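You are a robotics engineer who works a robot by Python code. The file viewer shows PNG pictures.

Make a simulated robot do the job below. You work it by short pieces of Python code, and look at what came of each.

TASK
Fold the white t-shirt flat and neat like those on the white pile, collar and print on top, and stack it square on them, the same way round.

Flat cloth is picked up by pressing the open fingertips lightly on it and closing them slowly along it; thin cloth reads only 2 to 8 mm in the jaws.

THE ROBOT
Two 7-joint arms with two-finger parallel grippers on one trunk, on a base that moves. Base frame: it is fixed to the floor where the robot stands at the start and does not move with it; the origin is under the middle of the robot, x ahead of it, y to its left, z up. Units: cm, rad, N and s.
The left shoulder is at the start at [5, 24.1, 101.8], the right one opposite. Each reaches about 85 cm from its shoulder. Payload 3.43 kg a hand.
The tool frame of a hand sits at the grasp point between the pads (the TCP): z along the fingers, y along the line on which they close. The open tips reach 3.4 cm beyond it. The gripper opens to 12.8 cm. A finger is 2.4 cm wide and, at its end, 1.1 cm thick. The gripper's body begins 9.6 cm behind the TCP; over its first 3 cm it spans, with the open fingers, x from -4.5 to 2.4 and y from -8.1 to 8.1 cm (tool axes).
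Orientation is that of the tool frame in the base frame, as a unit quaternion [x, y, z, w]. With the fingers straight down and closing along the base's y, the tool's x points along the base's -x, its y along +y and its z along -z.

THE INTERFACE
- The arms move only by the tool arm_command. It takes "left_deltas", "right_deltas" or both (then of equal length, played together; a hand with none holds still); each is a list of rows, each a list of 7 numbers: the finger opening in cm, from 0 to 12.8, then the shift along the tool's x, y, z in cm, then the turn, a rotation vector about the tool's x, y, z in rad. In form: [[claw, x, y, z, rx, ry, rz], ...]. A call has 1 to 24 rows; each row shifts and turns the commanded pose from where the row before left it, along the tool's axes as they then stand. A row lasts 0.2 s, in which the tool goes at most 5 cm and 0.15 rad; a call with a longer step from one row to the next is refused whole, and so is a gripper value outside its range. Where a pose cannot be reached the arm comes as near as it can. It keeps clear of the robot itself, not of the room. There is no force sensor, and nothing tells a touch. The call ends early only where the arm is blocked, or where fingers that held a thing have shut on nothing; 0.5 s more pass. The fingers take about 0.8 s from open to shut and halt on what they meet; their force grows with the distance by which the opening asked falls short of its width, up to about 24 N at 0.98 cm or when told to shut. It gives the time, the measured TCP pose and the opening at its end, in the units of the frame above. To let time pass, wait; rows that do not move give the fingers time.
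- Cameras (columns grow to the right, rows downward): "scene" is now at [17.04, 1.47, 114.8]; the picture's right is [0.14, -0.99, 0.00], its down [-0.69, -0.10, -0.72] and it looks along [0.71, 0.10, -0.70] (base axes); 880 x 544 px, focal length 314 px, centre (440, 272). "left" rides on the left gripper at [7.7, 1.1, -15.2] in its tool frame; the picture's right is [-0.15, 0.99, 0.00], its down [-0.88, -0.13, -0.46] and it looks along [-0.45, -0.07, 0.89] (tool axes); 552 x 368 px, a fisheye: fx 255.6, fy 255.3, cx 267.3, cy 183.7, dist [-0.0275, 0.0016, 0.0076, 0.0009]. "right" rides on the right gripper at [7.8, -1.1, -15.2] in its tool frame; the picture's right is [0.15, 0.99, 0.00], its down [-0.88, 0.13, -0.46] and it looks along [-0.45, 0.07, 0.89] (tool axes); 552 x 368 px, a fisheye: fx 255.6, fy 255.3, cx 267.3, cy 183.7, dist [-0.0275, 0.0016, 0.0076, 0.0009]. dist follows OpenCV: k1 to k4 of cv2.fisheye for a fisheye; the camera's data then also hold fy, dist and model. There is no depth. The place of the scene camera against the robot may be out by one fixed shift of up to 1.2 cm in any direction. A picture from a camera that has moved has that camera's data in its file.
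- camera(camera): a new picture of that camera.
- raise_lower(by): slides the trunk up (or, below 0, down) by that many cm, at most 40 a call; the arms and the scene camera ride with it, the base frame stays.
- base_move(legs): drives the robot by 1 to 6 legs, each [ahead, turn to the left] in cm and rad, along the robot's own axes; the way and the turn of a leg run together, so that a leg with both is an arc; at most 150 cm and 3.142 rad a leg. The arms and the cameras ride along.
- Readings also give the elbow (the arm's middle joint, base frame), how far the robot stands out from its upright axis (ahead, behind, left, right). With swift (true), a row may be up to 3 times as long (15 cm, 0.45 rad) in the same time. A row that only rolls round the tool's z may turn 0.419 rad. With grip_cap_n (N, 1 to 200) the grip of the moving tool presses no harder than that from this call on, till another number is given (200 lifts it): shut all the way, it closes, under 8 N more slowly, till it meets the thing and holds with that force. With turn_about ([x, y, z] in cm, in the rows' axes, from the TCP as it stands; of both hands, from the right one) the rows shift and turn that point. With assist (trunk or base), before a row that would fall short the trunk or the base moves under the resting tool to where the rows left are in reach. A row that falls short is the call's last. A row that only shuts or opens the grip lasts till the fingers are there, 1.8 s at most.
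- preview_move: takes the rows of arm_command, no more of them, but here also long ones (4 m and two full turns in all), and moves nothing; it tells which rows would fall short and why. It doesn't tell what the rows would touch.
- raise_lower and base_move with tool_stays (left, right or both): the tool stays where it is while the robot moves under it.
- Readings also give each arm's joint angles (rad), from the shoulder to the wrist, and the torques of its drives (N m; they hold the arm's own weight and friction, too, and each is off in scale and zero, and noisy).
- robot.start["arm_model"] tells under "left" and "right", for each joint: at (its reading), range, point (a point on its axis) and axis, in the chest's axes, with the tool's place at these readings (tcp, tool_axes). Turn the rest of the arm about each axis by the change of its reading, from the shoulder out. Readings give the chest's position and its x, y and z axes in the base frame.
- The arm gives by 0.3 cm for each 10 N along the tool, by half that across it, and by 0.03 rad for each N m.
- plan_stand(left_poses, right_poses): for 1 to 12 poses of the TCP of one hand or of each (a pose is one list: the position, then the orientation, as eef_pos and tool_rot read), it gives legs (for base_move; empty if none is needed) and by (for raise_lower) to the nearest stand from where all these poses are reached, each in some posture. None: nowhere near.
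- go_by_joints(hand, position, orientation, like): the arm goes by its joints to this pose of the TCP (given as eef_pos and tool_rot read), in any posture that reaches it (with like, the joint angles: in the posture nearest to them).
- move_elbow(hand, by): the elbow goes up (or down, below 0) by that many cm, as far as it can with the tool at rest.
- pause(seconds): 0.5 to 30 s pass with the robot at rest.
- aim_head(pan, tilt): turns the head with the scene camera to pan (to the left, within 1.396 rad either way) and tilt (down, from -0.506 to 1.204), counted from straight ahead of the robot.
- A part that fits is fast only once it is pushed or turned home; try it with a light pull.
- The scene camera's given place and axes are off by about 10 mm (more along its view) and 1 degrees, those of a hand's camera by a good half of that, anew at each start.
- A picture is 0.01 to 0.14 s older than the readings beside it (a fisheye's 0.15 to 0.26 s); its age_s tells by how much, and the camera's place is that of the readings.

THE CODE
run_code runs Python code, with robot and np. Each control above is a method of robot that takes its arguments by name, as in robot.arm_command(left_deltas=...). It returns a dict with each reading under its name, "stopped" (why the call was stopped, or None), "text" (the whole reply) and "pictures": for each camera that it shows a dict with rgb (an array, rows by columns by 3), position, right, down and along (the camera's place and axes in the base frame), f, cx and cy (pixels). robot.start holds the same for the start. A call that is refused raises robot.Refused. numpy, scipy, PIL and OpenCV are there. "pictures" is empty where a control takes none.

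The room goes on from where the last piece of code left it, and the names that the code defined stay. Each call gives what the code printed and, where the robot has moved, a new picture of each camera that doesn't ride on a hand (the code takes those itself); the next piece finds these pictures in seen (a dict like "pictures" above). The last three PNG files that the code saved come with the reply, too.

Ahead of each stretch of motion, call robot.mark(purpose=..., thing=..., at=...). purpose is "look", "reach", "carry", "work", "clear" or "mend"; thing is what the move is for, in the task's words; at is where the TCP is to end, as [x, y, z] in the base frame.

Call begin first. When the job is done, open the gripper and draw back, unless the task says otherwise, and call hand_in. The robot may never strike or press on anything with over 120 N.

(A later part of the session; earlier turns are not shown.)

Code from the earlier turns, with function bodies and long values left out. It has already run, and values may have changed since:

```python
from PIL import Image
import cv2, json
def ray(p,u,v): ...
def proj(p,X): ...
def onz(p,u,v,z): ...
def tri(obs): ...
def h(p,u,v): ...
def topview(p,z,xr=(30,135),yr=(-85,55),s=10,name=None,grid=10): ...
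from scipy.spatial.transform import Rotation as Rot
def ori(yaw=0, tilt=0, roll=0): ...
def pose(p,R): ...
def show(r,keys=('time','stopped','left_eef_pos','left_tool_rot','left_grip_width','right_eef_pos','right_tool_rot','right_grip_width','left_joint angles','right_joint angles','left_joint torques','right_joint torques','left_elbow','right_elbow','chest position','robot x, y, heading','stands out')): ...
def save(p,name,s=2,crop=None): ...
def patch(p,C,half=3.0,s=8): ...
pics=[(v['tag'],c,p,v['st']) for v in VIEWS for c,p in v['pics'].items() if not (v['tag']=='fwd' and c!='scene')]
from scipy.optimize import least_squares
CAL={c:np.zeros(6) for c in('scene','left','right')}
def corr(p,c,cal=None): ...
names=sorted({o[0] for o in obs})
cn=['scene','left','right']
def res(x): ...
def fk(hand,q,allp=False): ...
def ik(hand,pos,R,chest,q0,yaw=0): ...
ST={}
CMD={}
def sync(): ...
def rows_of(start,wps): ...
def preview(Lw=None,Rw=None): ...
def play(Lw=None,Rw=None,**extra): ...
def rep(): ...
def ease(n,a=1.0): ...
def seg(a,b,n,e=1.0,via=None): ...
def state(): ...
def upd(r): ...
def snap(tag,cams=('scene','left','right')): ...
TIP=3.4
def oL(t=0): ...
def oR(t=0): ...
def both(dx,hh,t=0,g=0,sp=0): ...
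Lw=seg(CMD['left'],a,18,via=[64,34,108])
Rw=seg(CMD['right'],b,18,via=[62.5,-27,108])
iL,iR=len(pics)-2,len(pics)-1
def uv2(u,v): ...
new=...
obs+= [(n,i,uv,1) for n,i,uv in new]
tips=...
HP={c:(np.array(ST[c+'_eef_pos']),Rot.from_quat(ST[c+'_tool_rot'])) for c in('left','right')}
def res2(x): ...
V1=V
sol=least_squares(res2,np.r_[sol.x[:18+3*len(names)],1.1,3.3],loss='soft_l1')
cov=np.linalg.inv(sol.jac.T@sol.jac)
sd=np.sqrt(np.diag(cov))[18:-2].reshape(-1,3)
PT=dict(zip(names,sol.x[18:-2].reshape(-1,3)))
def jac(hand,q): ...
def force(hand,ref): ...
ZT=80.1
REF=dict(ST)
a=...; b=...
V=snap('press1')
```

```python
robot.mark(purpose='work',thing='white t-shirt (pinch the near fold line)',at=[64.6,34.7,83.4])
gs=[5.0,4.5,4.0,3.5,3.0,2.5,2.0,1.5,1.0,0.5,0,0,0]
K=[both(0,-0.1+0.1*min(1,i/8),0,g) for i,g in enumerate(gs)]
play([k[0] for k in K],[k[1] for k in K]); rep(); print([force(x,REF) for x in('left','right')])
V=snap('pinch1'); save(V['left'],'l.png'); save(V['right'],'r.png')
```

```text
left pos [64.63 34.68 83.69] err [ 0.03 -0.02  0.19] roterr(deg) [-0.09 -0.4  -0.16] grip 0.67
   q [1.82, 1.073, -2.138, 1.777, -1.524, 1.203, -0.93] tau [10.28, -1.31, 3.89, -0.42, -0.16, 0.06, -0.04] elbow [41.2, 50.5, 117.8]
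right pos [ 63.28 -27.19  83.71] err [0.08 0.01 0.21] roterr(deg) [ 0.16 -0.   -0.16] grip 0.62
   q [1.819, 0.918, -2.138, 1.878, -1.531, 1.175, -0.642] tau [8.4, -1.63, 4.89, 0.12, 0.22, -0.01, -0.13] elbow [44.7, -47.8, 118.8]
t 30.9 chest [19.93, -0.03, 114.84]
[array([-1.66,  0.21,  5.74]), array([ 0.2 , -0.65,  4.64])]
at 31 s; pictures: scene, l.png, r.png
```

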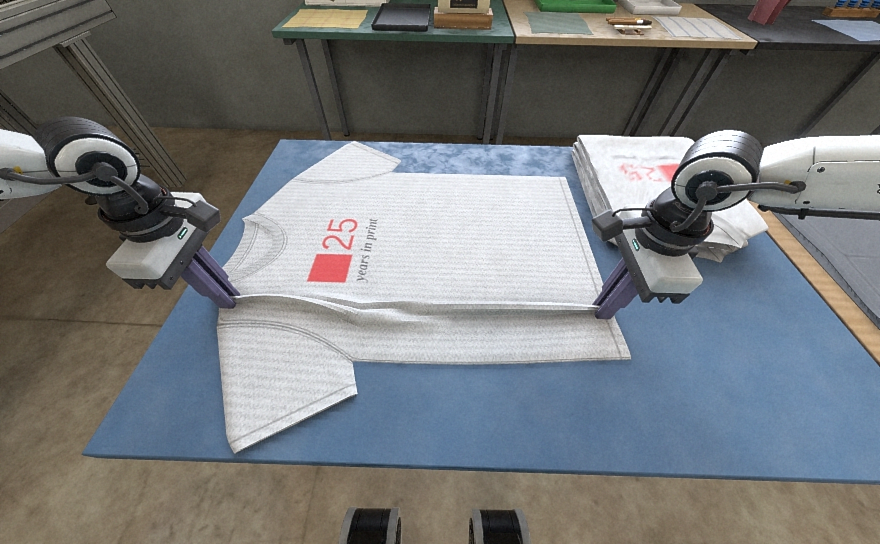

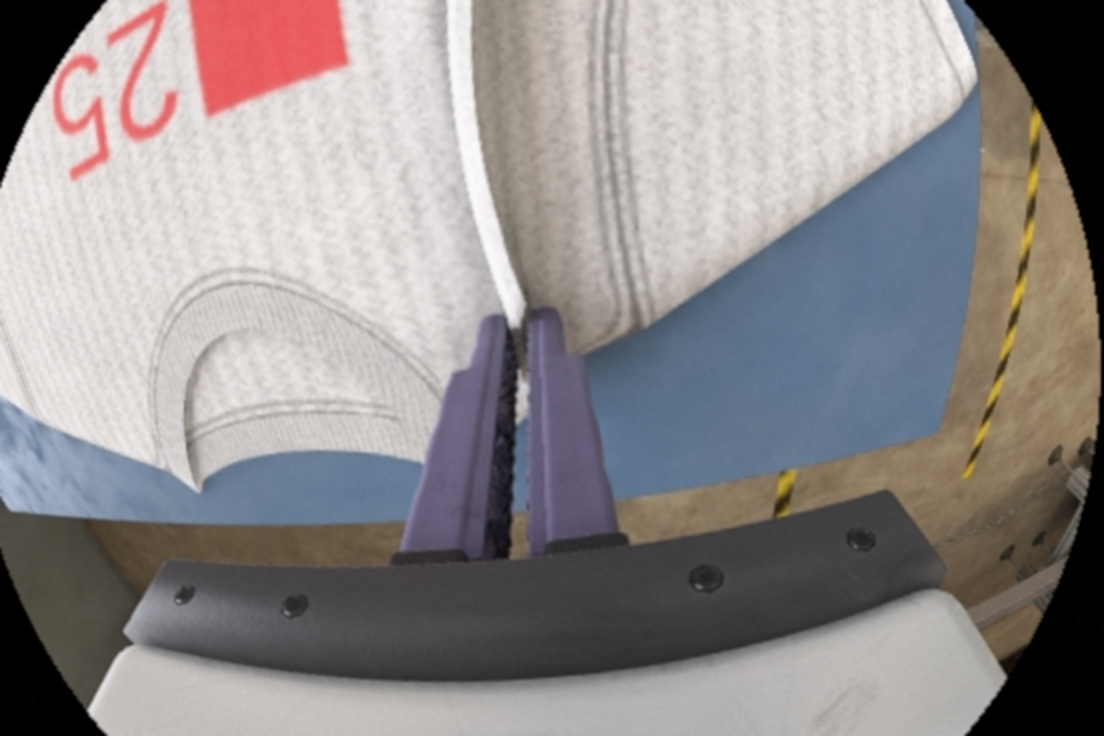

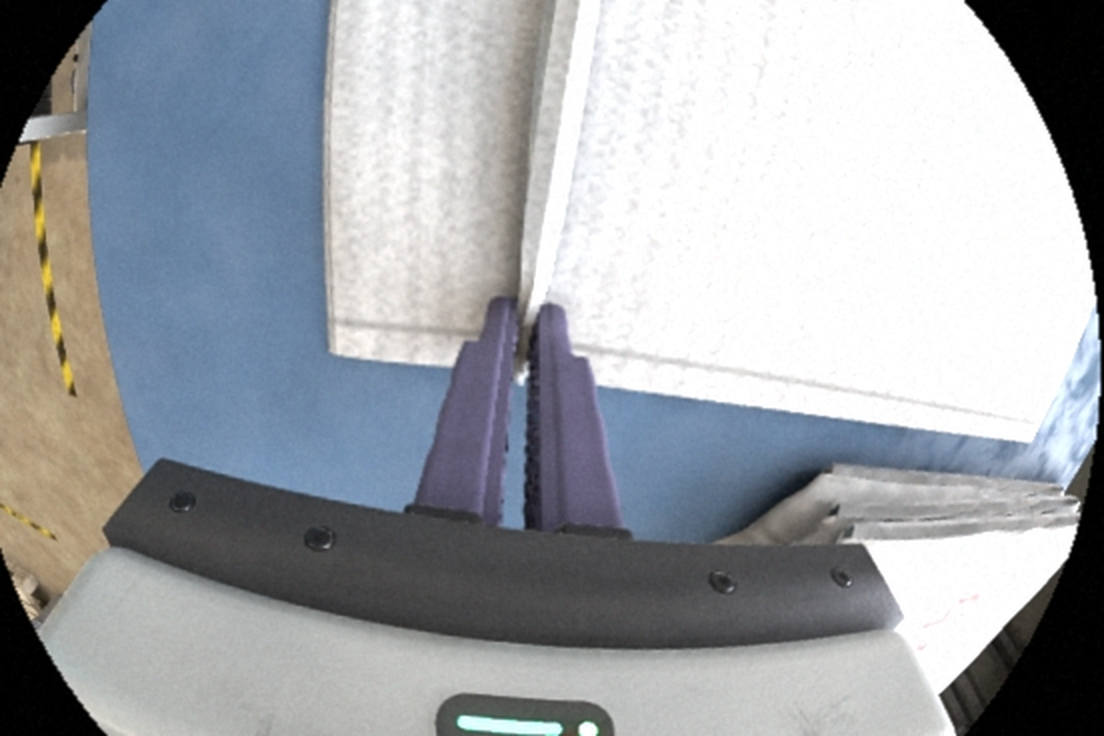

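```python
robot.mark(purpose='work',thing='white t-shirt (fold the near side under)',at=[81,35,109])
a,b=both(4,10,0,0,0.4)
play(seg(CMD['left'],a,7),seg(CMD['right'],b,7)); rep()
V=snap('lift1a'); save(V['left'],'l.png'); save(V['right'],'r.png'); save(V['scene'],'s.png',2.5,(120,100,760,480))
```

```text
left pos [68.61 35.11 93.49] err [ 0.01  0.01 -0.01] roterr(deg) [-0.16  0.   -0.16] grip 0.39
   q [1.974, 1.0, -2.054, 1.618, -1.36, 1.424, -1.042] tau [12.79, -1.42, 5.32, -1.41, -0.14, 0.19, -0.04] elbow [42.3, 49.1, 121.0]
right pos [ 67.17 -27.63  93.48] err [-0.03 -0.03 -0.02] roterr(deg) [-0.08  0.08 -0.16] grip 0.37
   q [1.981, 0.873, -2.049, 1.735, -1.337, 1.382, -0.773] tau [10.53, -1.77, 6.36, -2.01, -0.03, 0.27, -0.15] elbow [44.7, -46.8, 122.4]
t 33.4 chest [19.99, -0.01, 114.72]
at 34 s; pictures: scene, l.png, r.png, s.png
```

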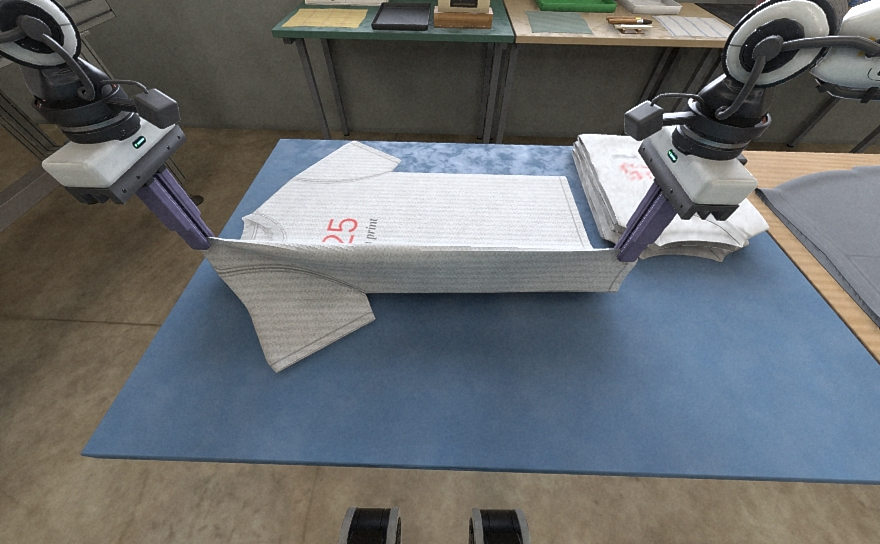

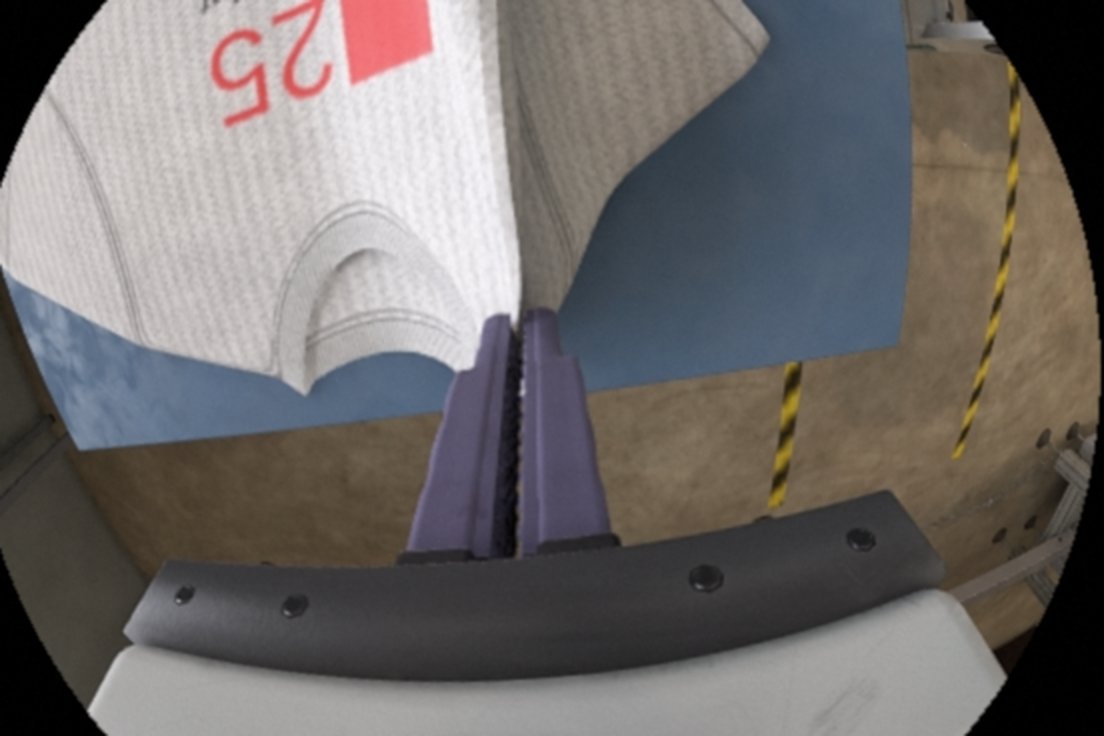

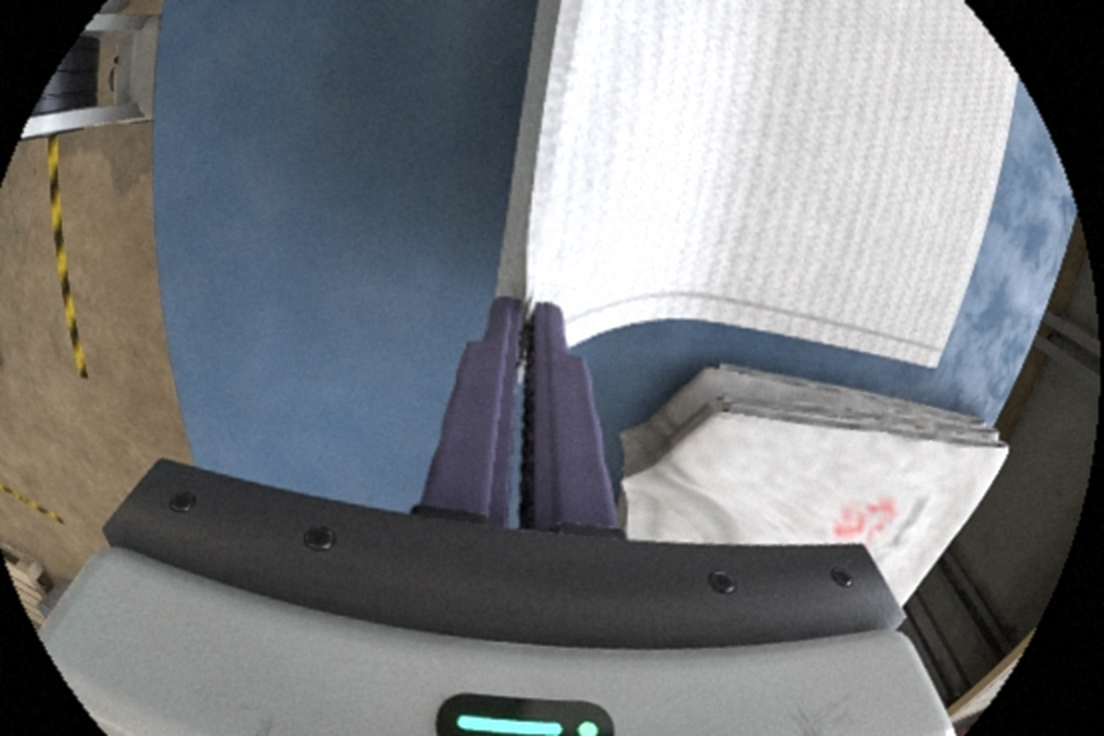

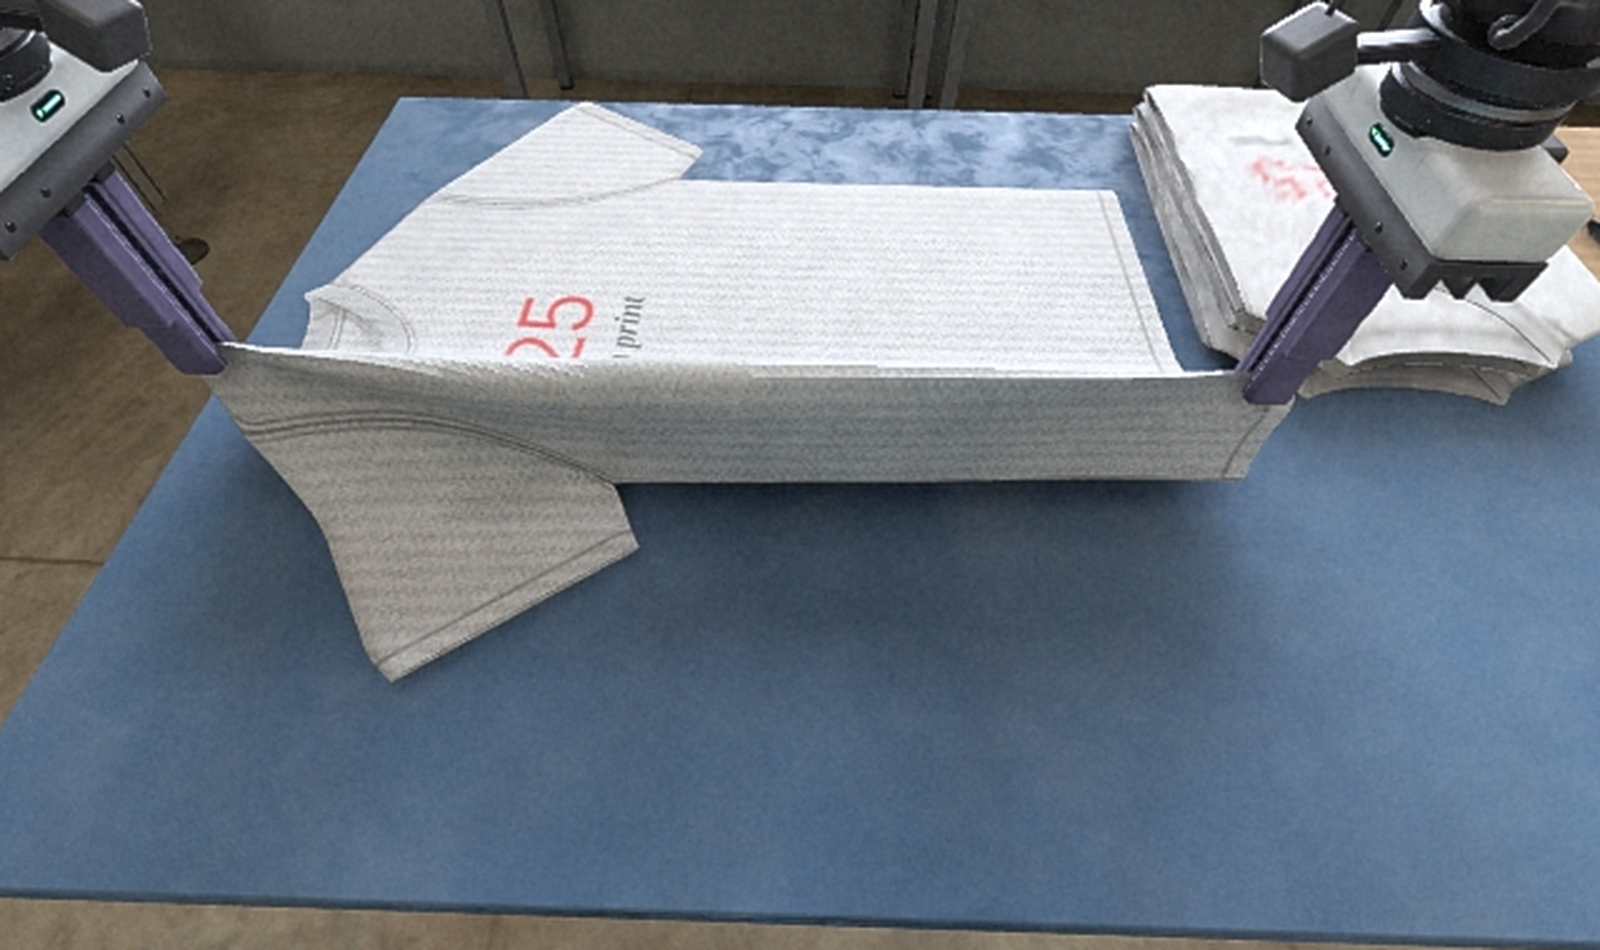

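```python
a,b=both(14,25,0,0,0.5)
play(seg(CMD['left'],a,10),seg(CMD['right'],b,10)); rep()
V=snap('lift1b'); save(V['left'],'l.png'); save(V['right'],'r.png'); save(V['scene'],'s.png',2.5,(120,30,760,410))
```

```text
left pos [ 78.63  35.12 108.49] err [ 0.03 -0.08 -0.01] roterr(deg) [ 0.08 -0.24 -0.16] grip 0.39
   q [2.026, 0.592, -1.92, 0.848, -1.237, 1.751, -1.372] tau [16.85, -1.67, 3.59, -2.31, -0.23, 0.17, -0.1] elbow [49.4, 39.8, 125.9]
right pos [ 77.07 -27.71 108.43] err [-0.13 -0.01 -0.07] roterr(deg) [-0.24  0.08  0.  ] grip 0.37
   q [2.059, 0.539, -1.927, 1.026, -1.171, 1.714, -1.11] tau [14.15, -2.1, 5.03, -2.93, -0.15, 0.29, -0.09] elbow [49.5, -38.5, 127.1]
t 36.0 chest [19.98, -0.01, 114.74]
at 37 s; pictures: scene, l.png, r.png, s.png
```

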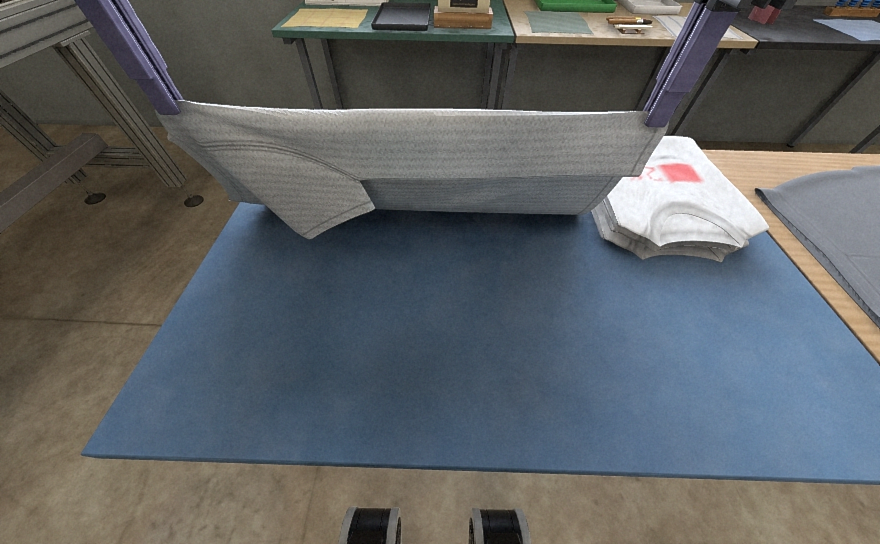

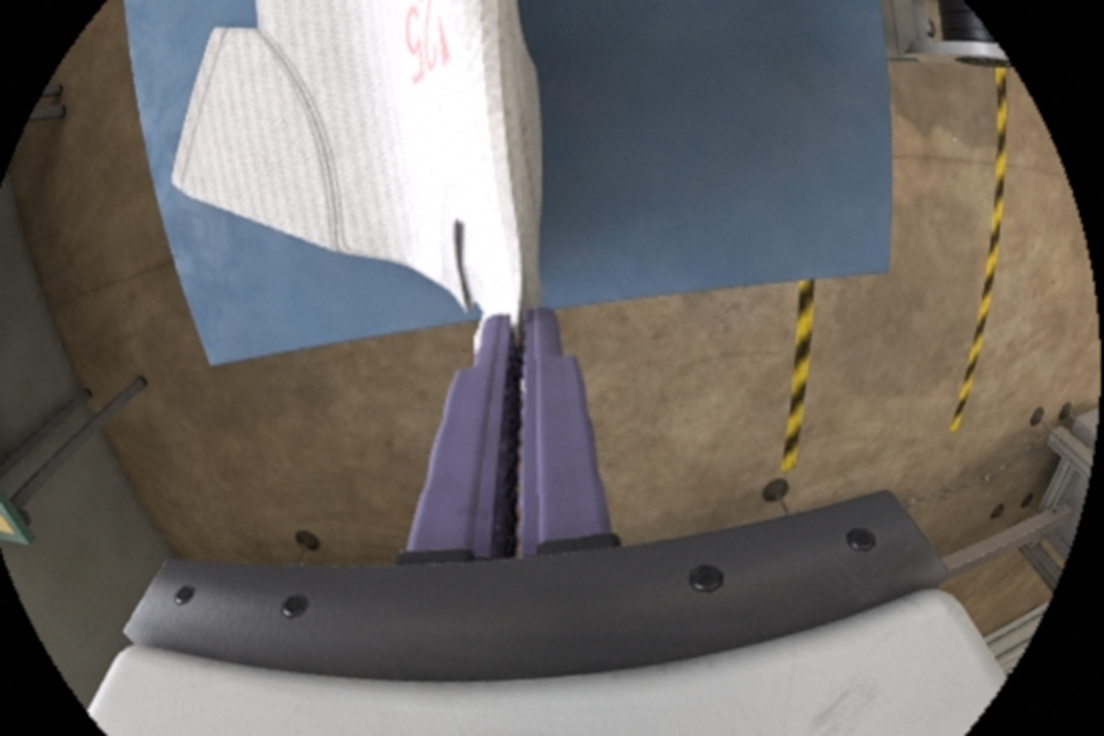

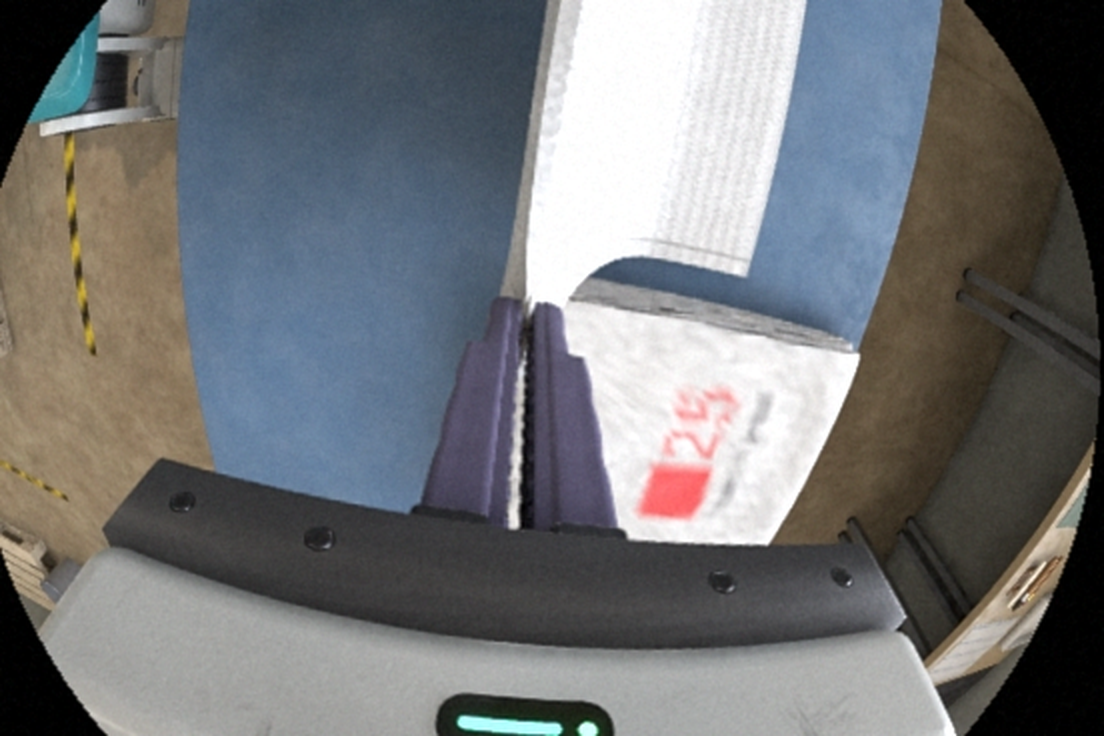

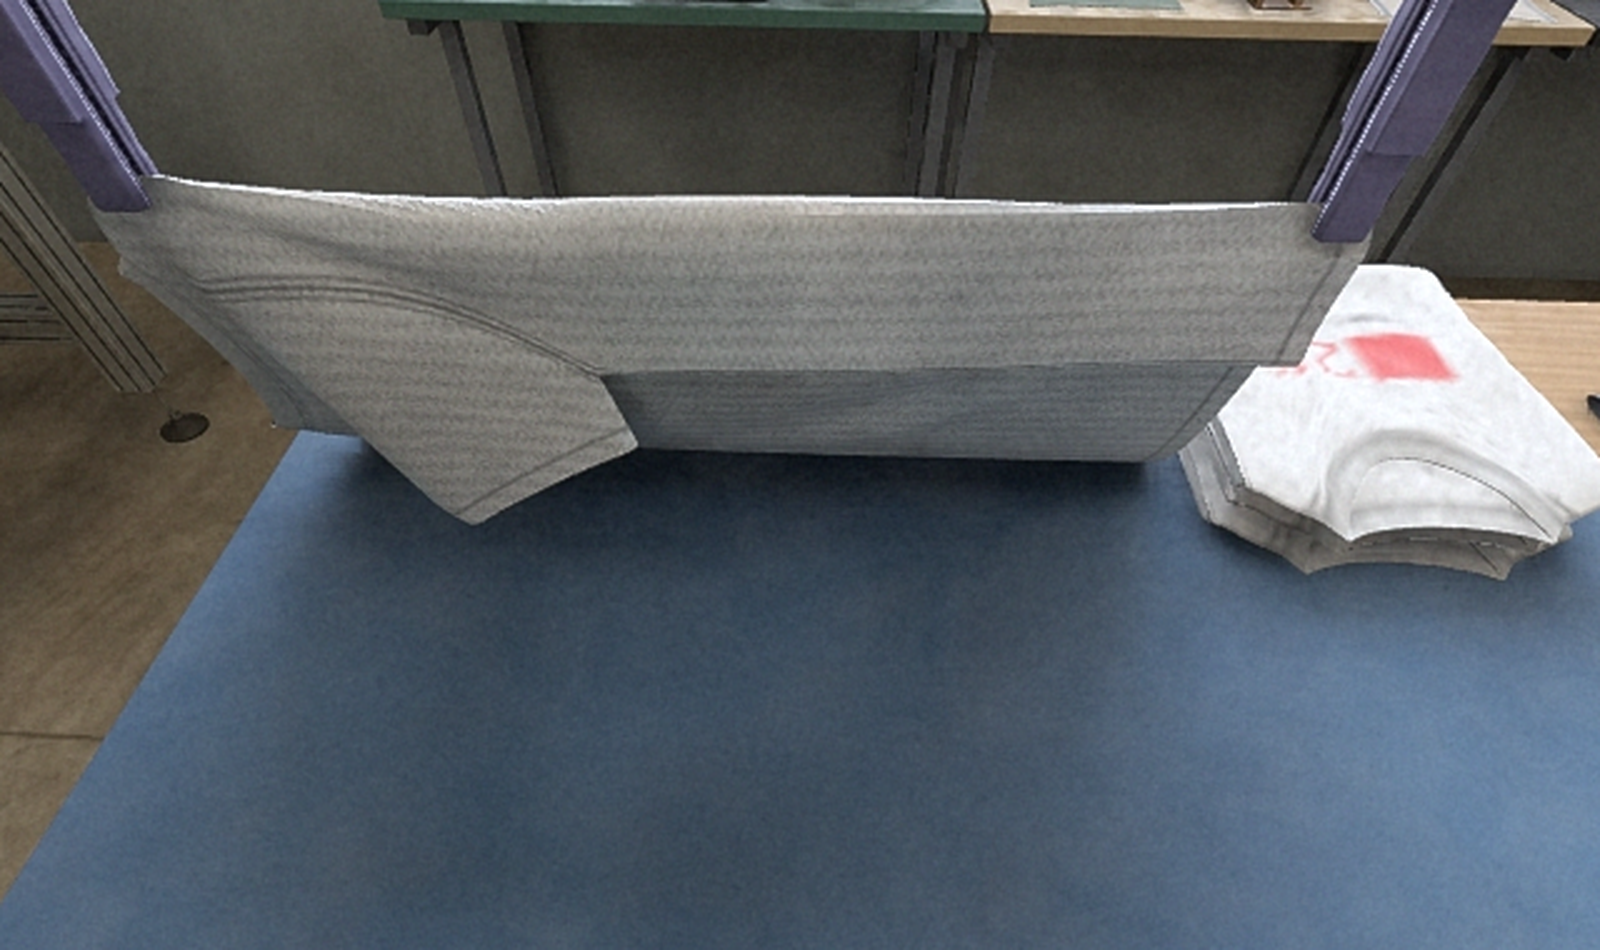

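```python
Sv=corr(V['scene'],'scene')
def onx(p,u,v,x):
    o,d=ray(p,u,v); return o+d*(x-o[0])/d[0]
for x in (75,76,77,78): print(onx(Sv,120+472/2.5,30+523/2.5,x))
print('flap corner',onx(Sv,120+1302/2.5,30+365/2.5,76.5),'ridge mid',onx(Sv,120+800/2.5,30+198/2.5,77.8),'ridge end',onx(Sv,120+1310/2.5,30+203/2.5,77.1),onx(Sv,120+155/2.5,30+177/2.5,78.6))
print('far hem',onz(corr(V['right'],'right'),747/2,276/2,80.5),'far sleeve tip',onz(corr(V['left'],'left'),173/2,182/2,80.5))
for tl,dx in ((10,-9),(15,-9),(15,-8)):
    K=[both(3,14,tl/2),both(dx,1.2,tl),both(dx-1.5,5,tl),both(dx+2,10,tl/2)]
    preview([k[0] for k in K],[k[1] for k in K])
```

```text
[75.   22.97 84.43]
[76.   23.57 83.37]
[77.   24.17 82.3 ]
[78.   24.77 81.24]
flap corner [ 76.5  -30.19  97.4 ] ridge mid [ 77.8   -0.14 106.15] ridge end [ 77.1  -26.06 106.59] [ 78.6   33.28 106.38]
far hem [ 97.85 -29.95  80.5 ] far sleeve tip [112.11  22.48  80.5 ]
every row is in reach
right hand would fall short: row 3 (row 3: joint 4 at its end (1 is at the shoulder); short by 2.5 cm and 0.0 rad; another posture of the arm reaches the last pose; with assist the robot looks for a place from which the rows are in reach)
right hand would fall short: row 3 (row 3: joint 4 at its end (1 is at the shoulder); short by 0.7 cm and 0.0 rad; another posture of the arm reaches the last pose; with assist the robot looks for a place from which the rows are in reach)
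at 37 s; pictures: scene
```

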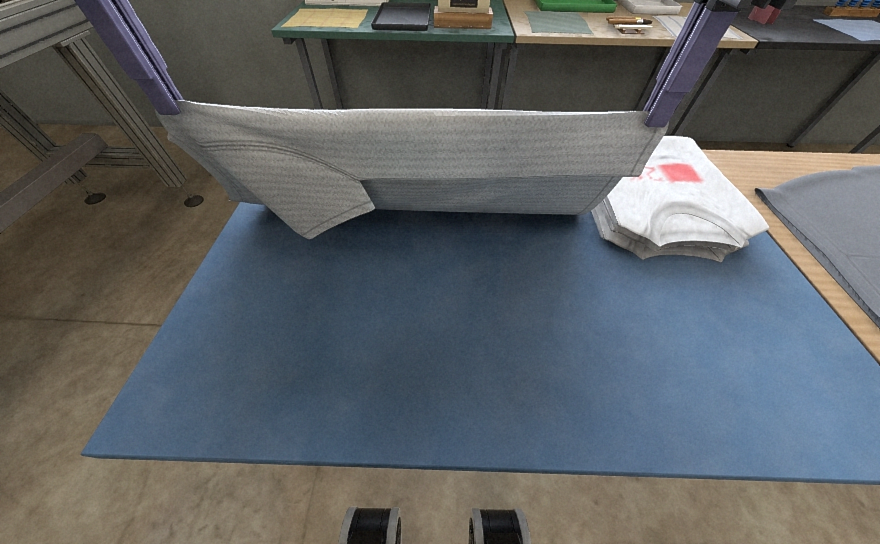

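```python
from scipy.interpolate import PchipInterpolator
def smooth(keys,n,e=0.7,dims=2):
    keys=np.array(keys,float); d=np.r_[0,np.cumsum(np.linalg.norm(np.diff(keys[:,:dims],axis=0),axis=1))]
    return PchipInterpolator(d/d[-1],keys)(np.minimum(ease(n,e),1))
path=smooth([(14,25,0),(12.5,23.2,0),(8,21.8,0),(3,17.5,1),(-3,11,3),(-8,5.5,5),(-11,2.2,7),(-13,1.1,7)],22)
K=[both(dx,hh,t,0,0.5) for dx,hh,t in path]
pr=preview([k[0] for k in K],[k[1] for k in K])
if 'every row is in reach' in pr['text']:
    robot.mark(purpose='work',thing='white t-shirt (fold the near side under)',at=list(K[-1][0][0]))
    play([k[0] for k in K],[k[1] for k in K]); rep()
    V=snap('lay1'); save(V['left'],'l.png'); save(V['right'],'r.png'); save(V['scene'],'s.png',2.5,(120,130,760,510))
```

```text
every row is in reach
left pos [51.18 35.16 84.55] err [-0.01 -0.04 -0.02] roterr(deg) [ 0.16 -0.22  0.01] grip 0.39
   q [1.918, 1.588, -2.203, 2.375, -1.878, 1.297, -0.757] tau [5.01, -2.6, 4.12, 1.2, -0.09, 0.2, 0.01] elbow [26.6, 55.1, 114.1]
right pos [ 49.71 -27.77  84.54] err [-0.08 -0.07 -0.03] roterr(deg) [-0.01 -0.22  0.08] grip 0.37
   q [1.791, 1.326, -2.126, 2.494, -1.937, 1.278, -0.335] tau [4.21, -2.24, 4.43, 0.92, -0.03, 0.16, -0.08] elbow [34.0, -53.8, 115.8]
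t 41.8 chest [19.99, -0.01, 114.79]
at 42 s; pictures: scene, l.png, r.png, s.png
```

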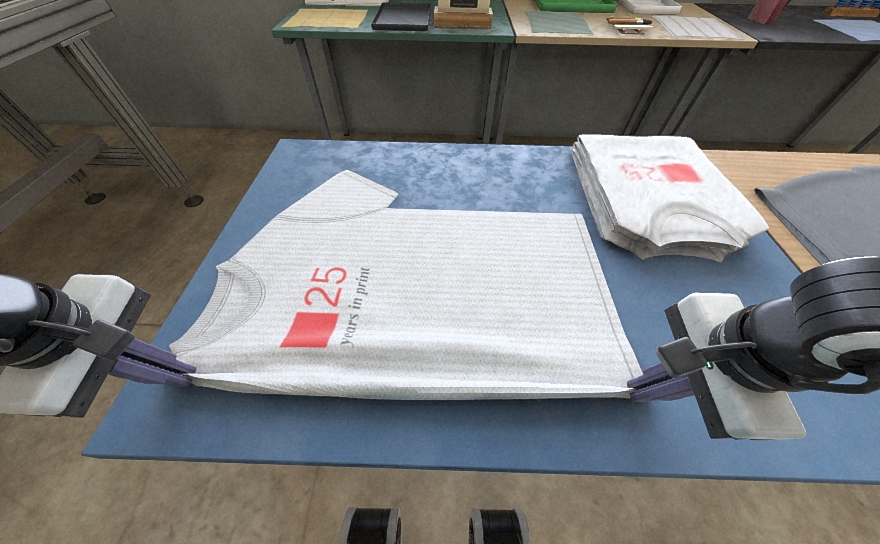

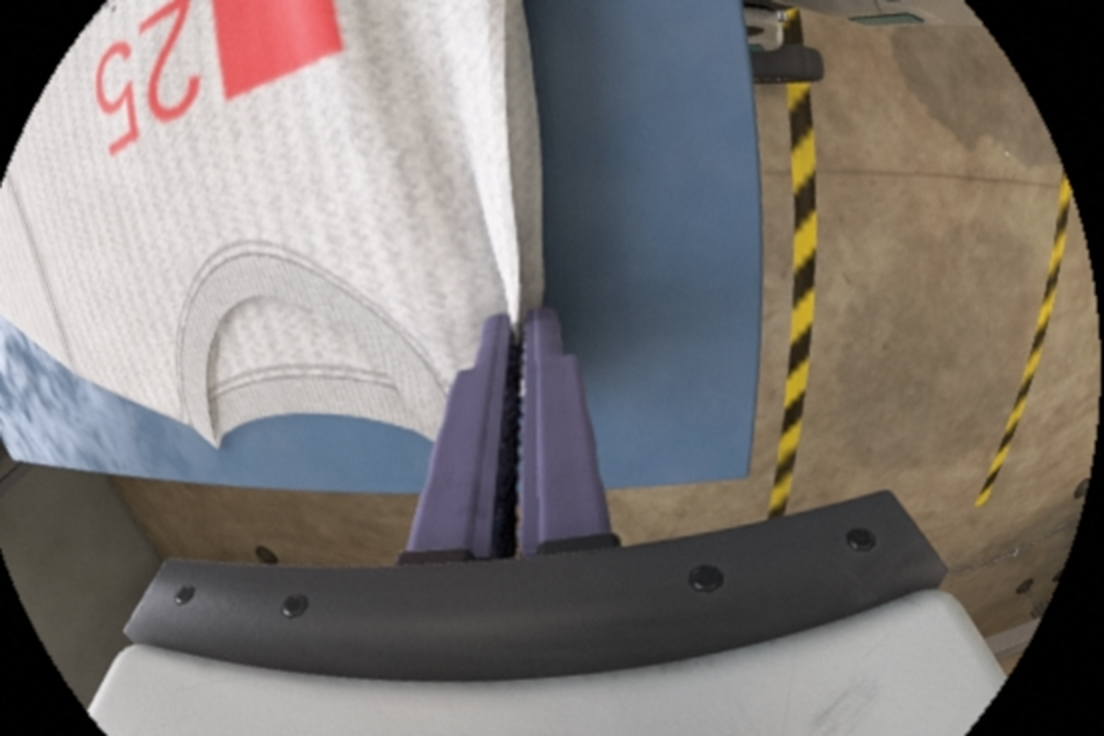

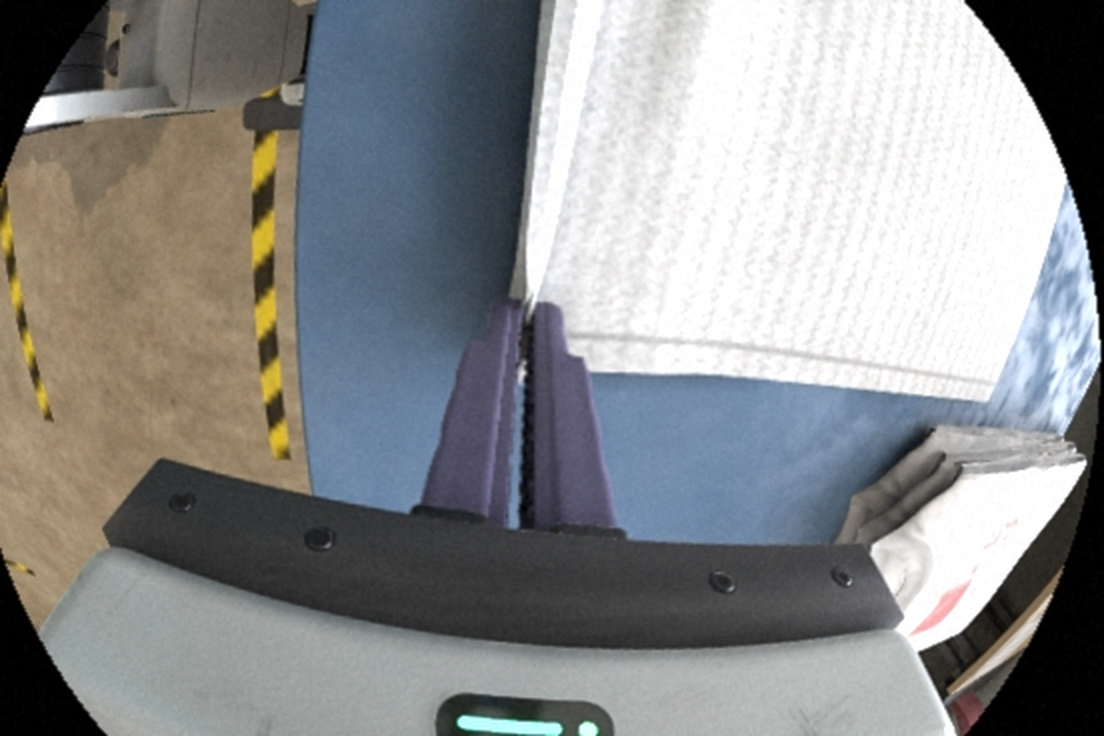

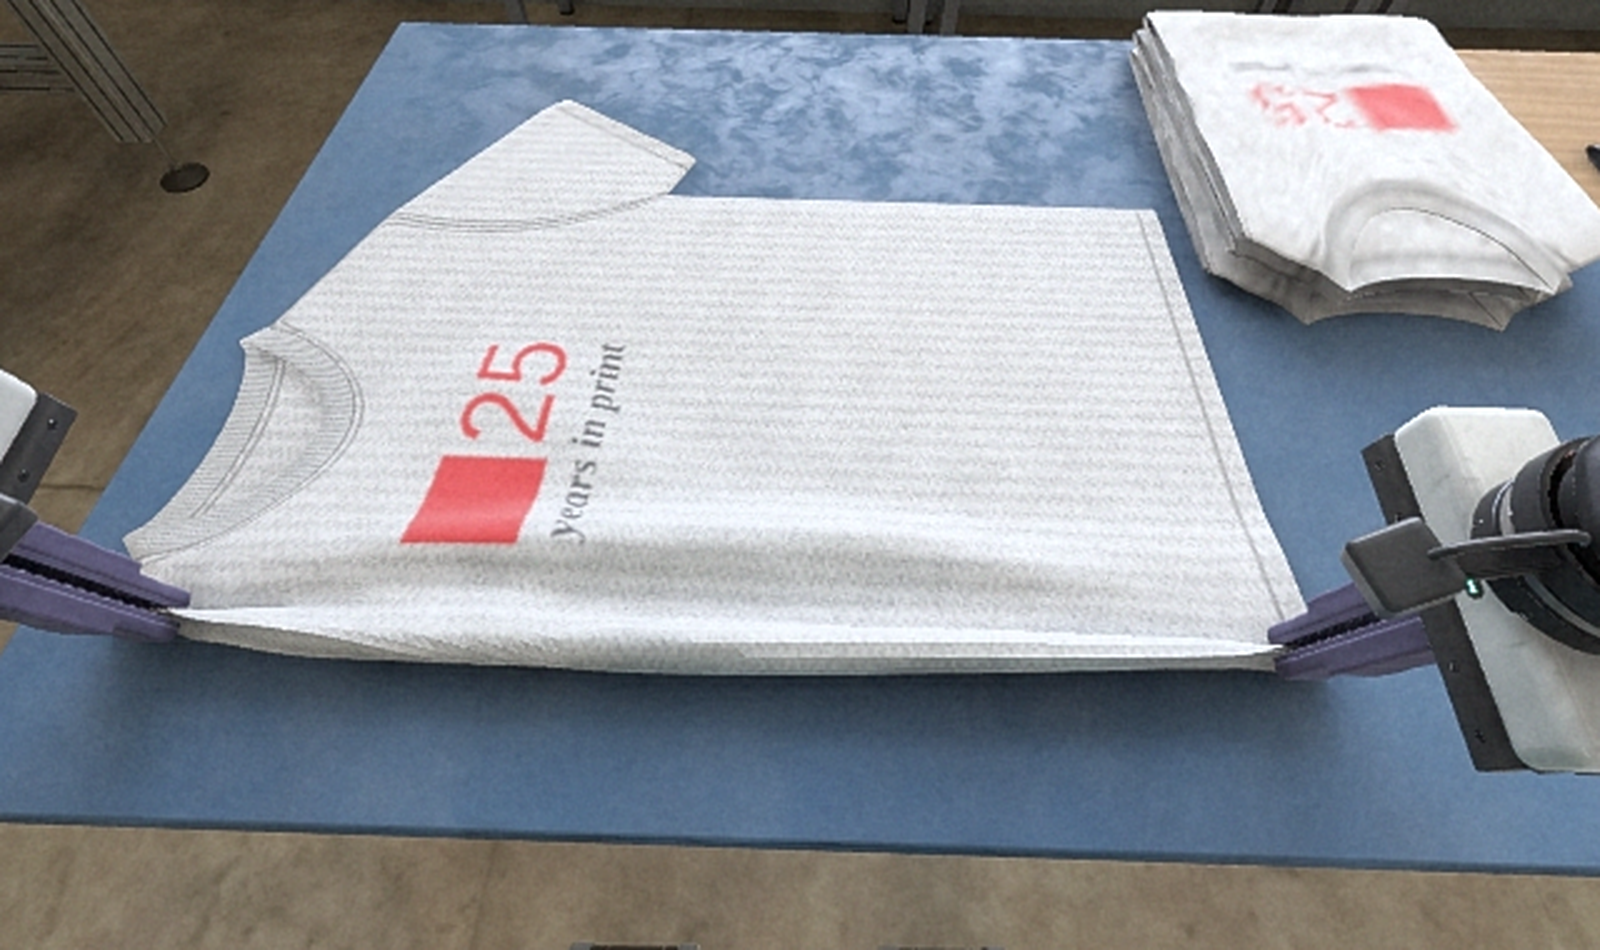

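```python
Sv=corr(V['scene'],'scene'); Lv=corr(V['left'],'left'); Rv=corr(V['right'],'right')
def s25(u,v,o=(120,130),k=2.5): return (Sv,o[0]+(u+.5)/k-.5,o[1]+(v+.5)/k-.5)
print('sq1',tri([s25(400,542),h(Lv,344,49)]))
print('sq4',tri([s25(442,457),h(Lv,226,101)]))
print('colF',tri([s25(241,342),h(Lv,218,447)]))
print('hemF',tri([s25(1155,211),h(Rv,989,402)]))
def gray(im): 
    g=cv2.cvtColor(im,cv2.COLOR_RGB2GRAY).astype(np.float32); return g
def enh(p,name,crop,s,lo=150,hi=255):
    a=p['rgb'][crop[1]:crop[3],crop[0]:crop[2]].astype(np.float32)
    a=np.clip((a-lo)/(hi-lo),0,1)*255
    Image.fromarray(a.astype(np.uint8)).resize((int(a.shape[1]*s),int(a.shape[0]*s)),Image.BICUBIC).save(name)
enh(V['scene'],'s.png',(150,250,680,420),3.3,130,245)
topview(Sv,80.7,name='top.png',xr=(40,110),yr=(-40,48),s=16,grid=5);
```

```text
sq1 (array([55.62, 22.91, 82.22]), [0.01, 0.01])
sq4 (array([62.05, 22.68, 81.12]), [0.05, 0.05])
colF (array([71.79, 40.27, 80.37]), [0.01, 0.01])
hemF (array([ 86.08, -29.94,  81.3 ]), [0.04, 0.04])
at 42 s; pictures: s.png, top.png
```

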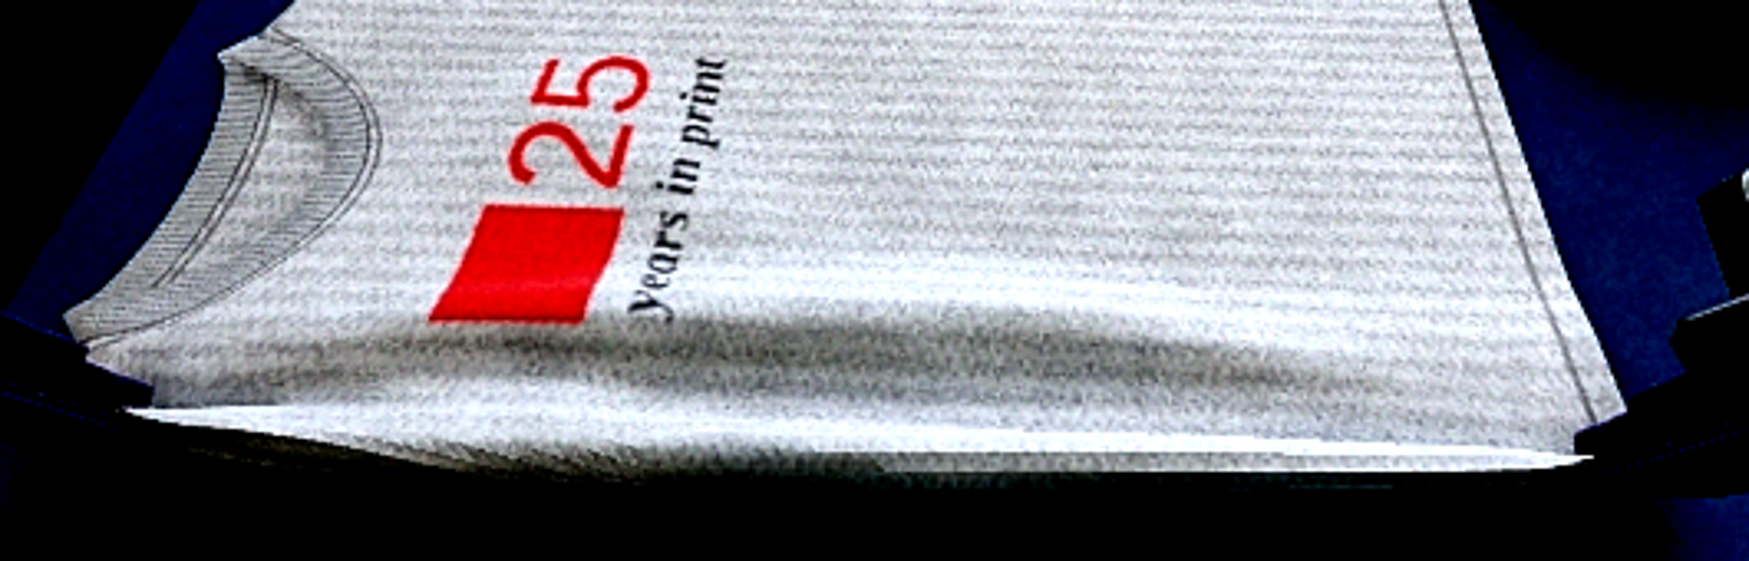

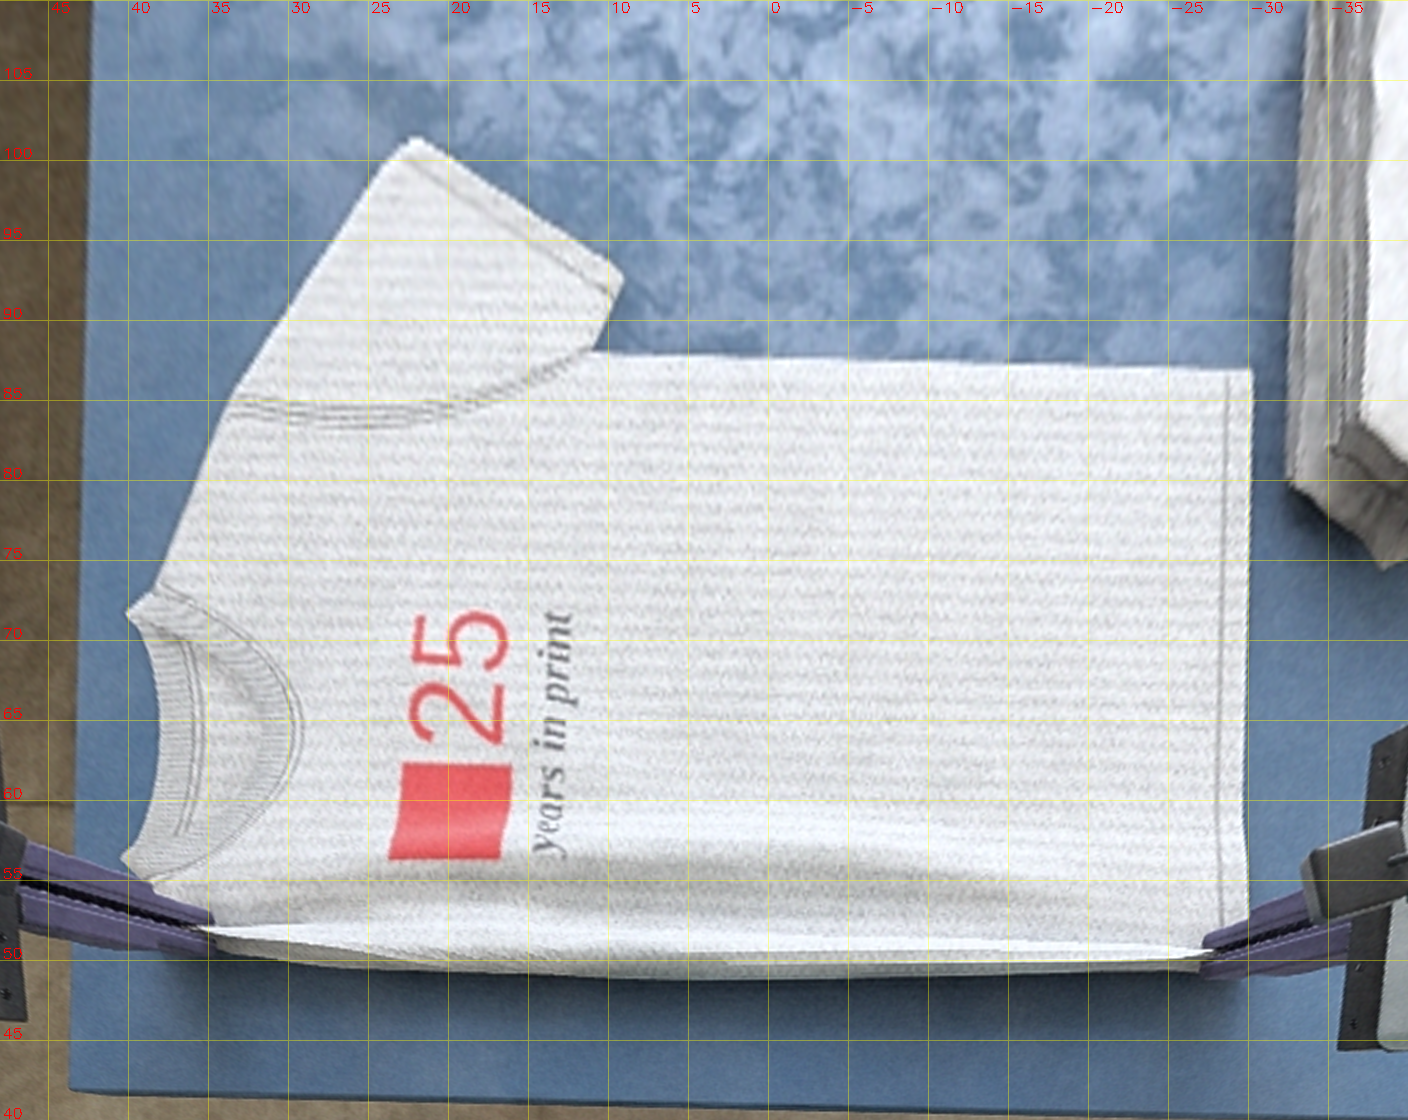

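```python
robot.mark(purpose='clear',thing='white t-shirt (near fold)',at=[51,35,90])
K=[both(-13,1.0,7,0,0.2),both(-13,1.0,7,2.6,0.2),both(-13.1,1.8,6,2.6,0.2),both(-13.4,3.2,3,2.8,0.2),both(-13.4,5,1,3.2,0.2)]
pL2=np.array([77.8,34.0]); pR2=np.array([76.1,-27.4])
def both2(dx,hh,t=0,g=0,sp=0):
    z=ZT+hh; tv=np.array([np.sin(np.radians(t)),0,-np.cos(np.radians(t))])*TIP
    return (np.array([pL2[0]+dx,pL2[1]+sp,z])-tv,oL(t),g),(np.array([pR2[0]+dx,pR2[1]-sp,z])-tv,oR(t),g)
a,b=both2(0,5,0,5.5)
Lw=[k[0] for k in K]+seg(K[-1][0],a,12,e=.6,via=[54,34.7,95]); Rw=[k[1] for k in K]+seg(K[-1][1],b,12,e=.6,via=[53,-27.4,95])
pr=preview(Lw,Rw)
if 'every row is in reach' in pr['text']:
    play(Lw[:5],Rw[:5]); 
    robot.mark(purpose='reach',thing='white t-shirt (far fold line at shoulder and hem)',at=[77.8,34,83.5])
    play(Lw[5:],Rw[5:]); rep()
    V=snap('hover2'); save(V['left'],'l.png'); save(V['right'],'r.png')
    Sv=corr(V['scene'],'scene'); Lv=corr(V['left'],'left'); Rv=corr(V['right'],'right')
    topview(Sv,80.7,name='top.png',xr=(40,110),yr=(-40,48),s=16,grid=5);
```

```text
every row is in reach
left pos [77.83 33.97 88.48] err [ 0.03 -0.03 -0.02] roterr(deg) [ 0.16 -0.    0.17] grip 5.59
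   q [1.705, 0.716, -1.918, 1.126, -1.367, 1.382, -1.216] tau [17.11, 0.34, 4.73, -0.7, -0.04, -0.04, -0.01] elbow [49.6, 42.9, 117.3]
right pos [ 76.03 -27.5   88.41] err [-0.07 -0.1  -0.09] roterr(deg) [0.08 0.24 0.  ] grip 5.57
   q [1.717, 0.663, -1.915, 1.278, -1.381, 1.367, -0.977] tau [13.85, -0.4, 6.06, -0.81, 0.07, -0.05, -0.1] elbow [50.3, -41.8, 117.8]
t 47.2 chest [20.0, -0.01, 114.71]
at 47 s; pictures: scene, l.png, r.png, top.png
```

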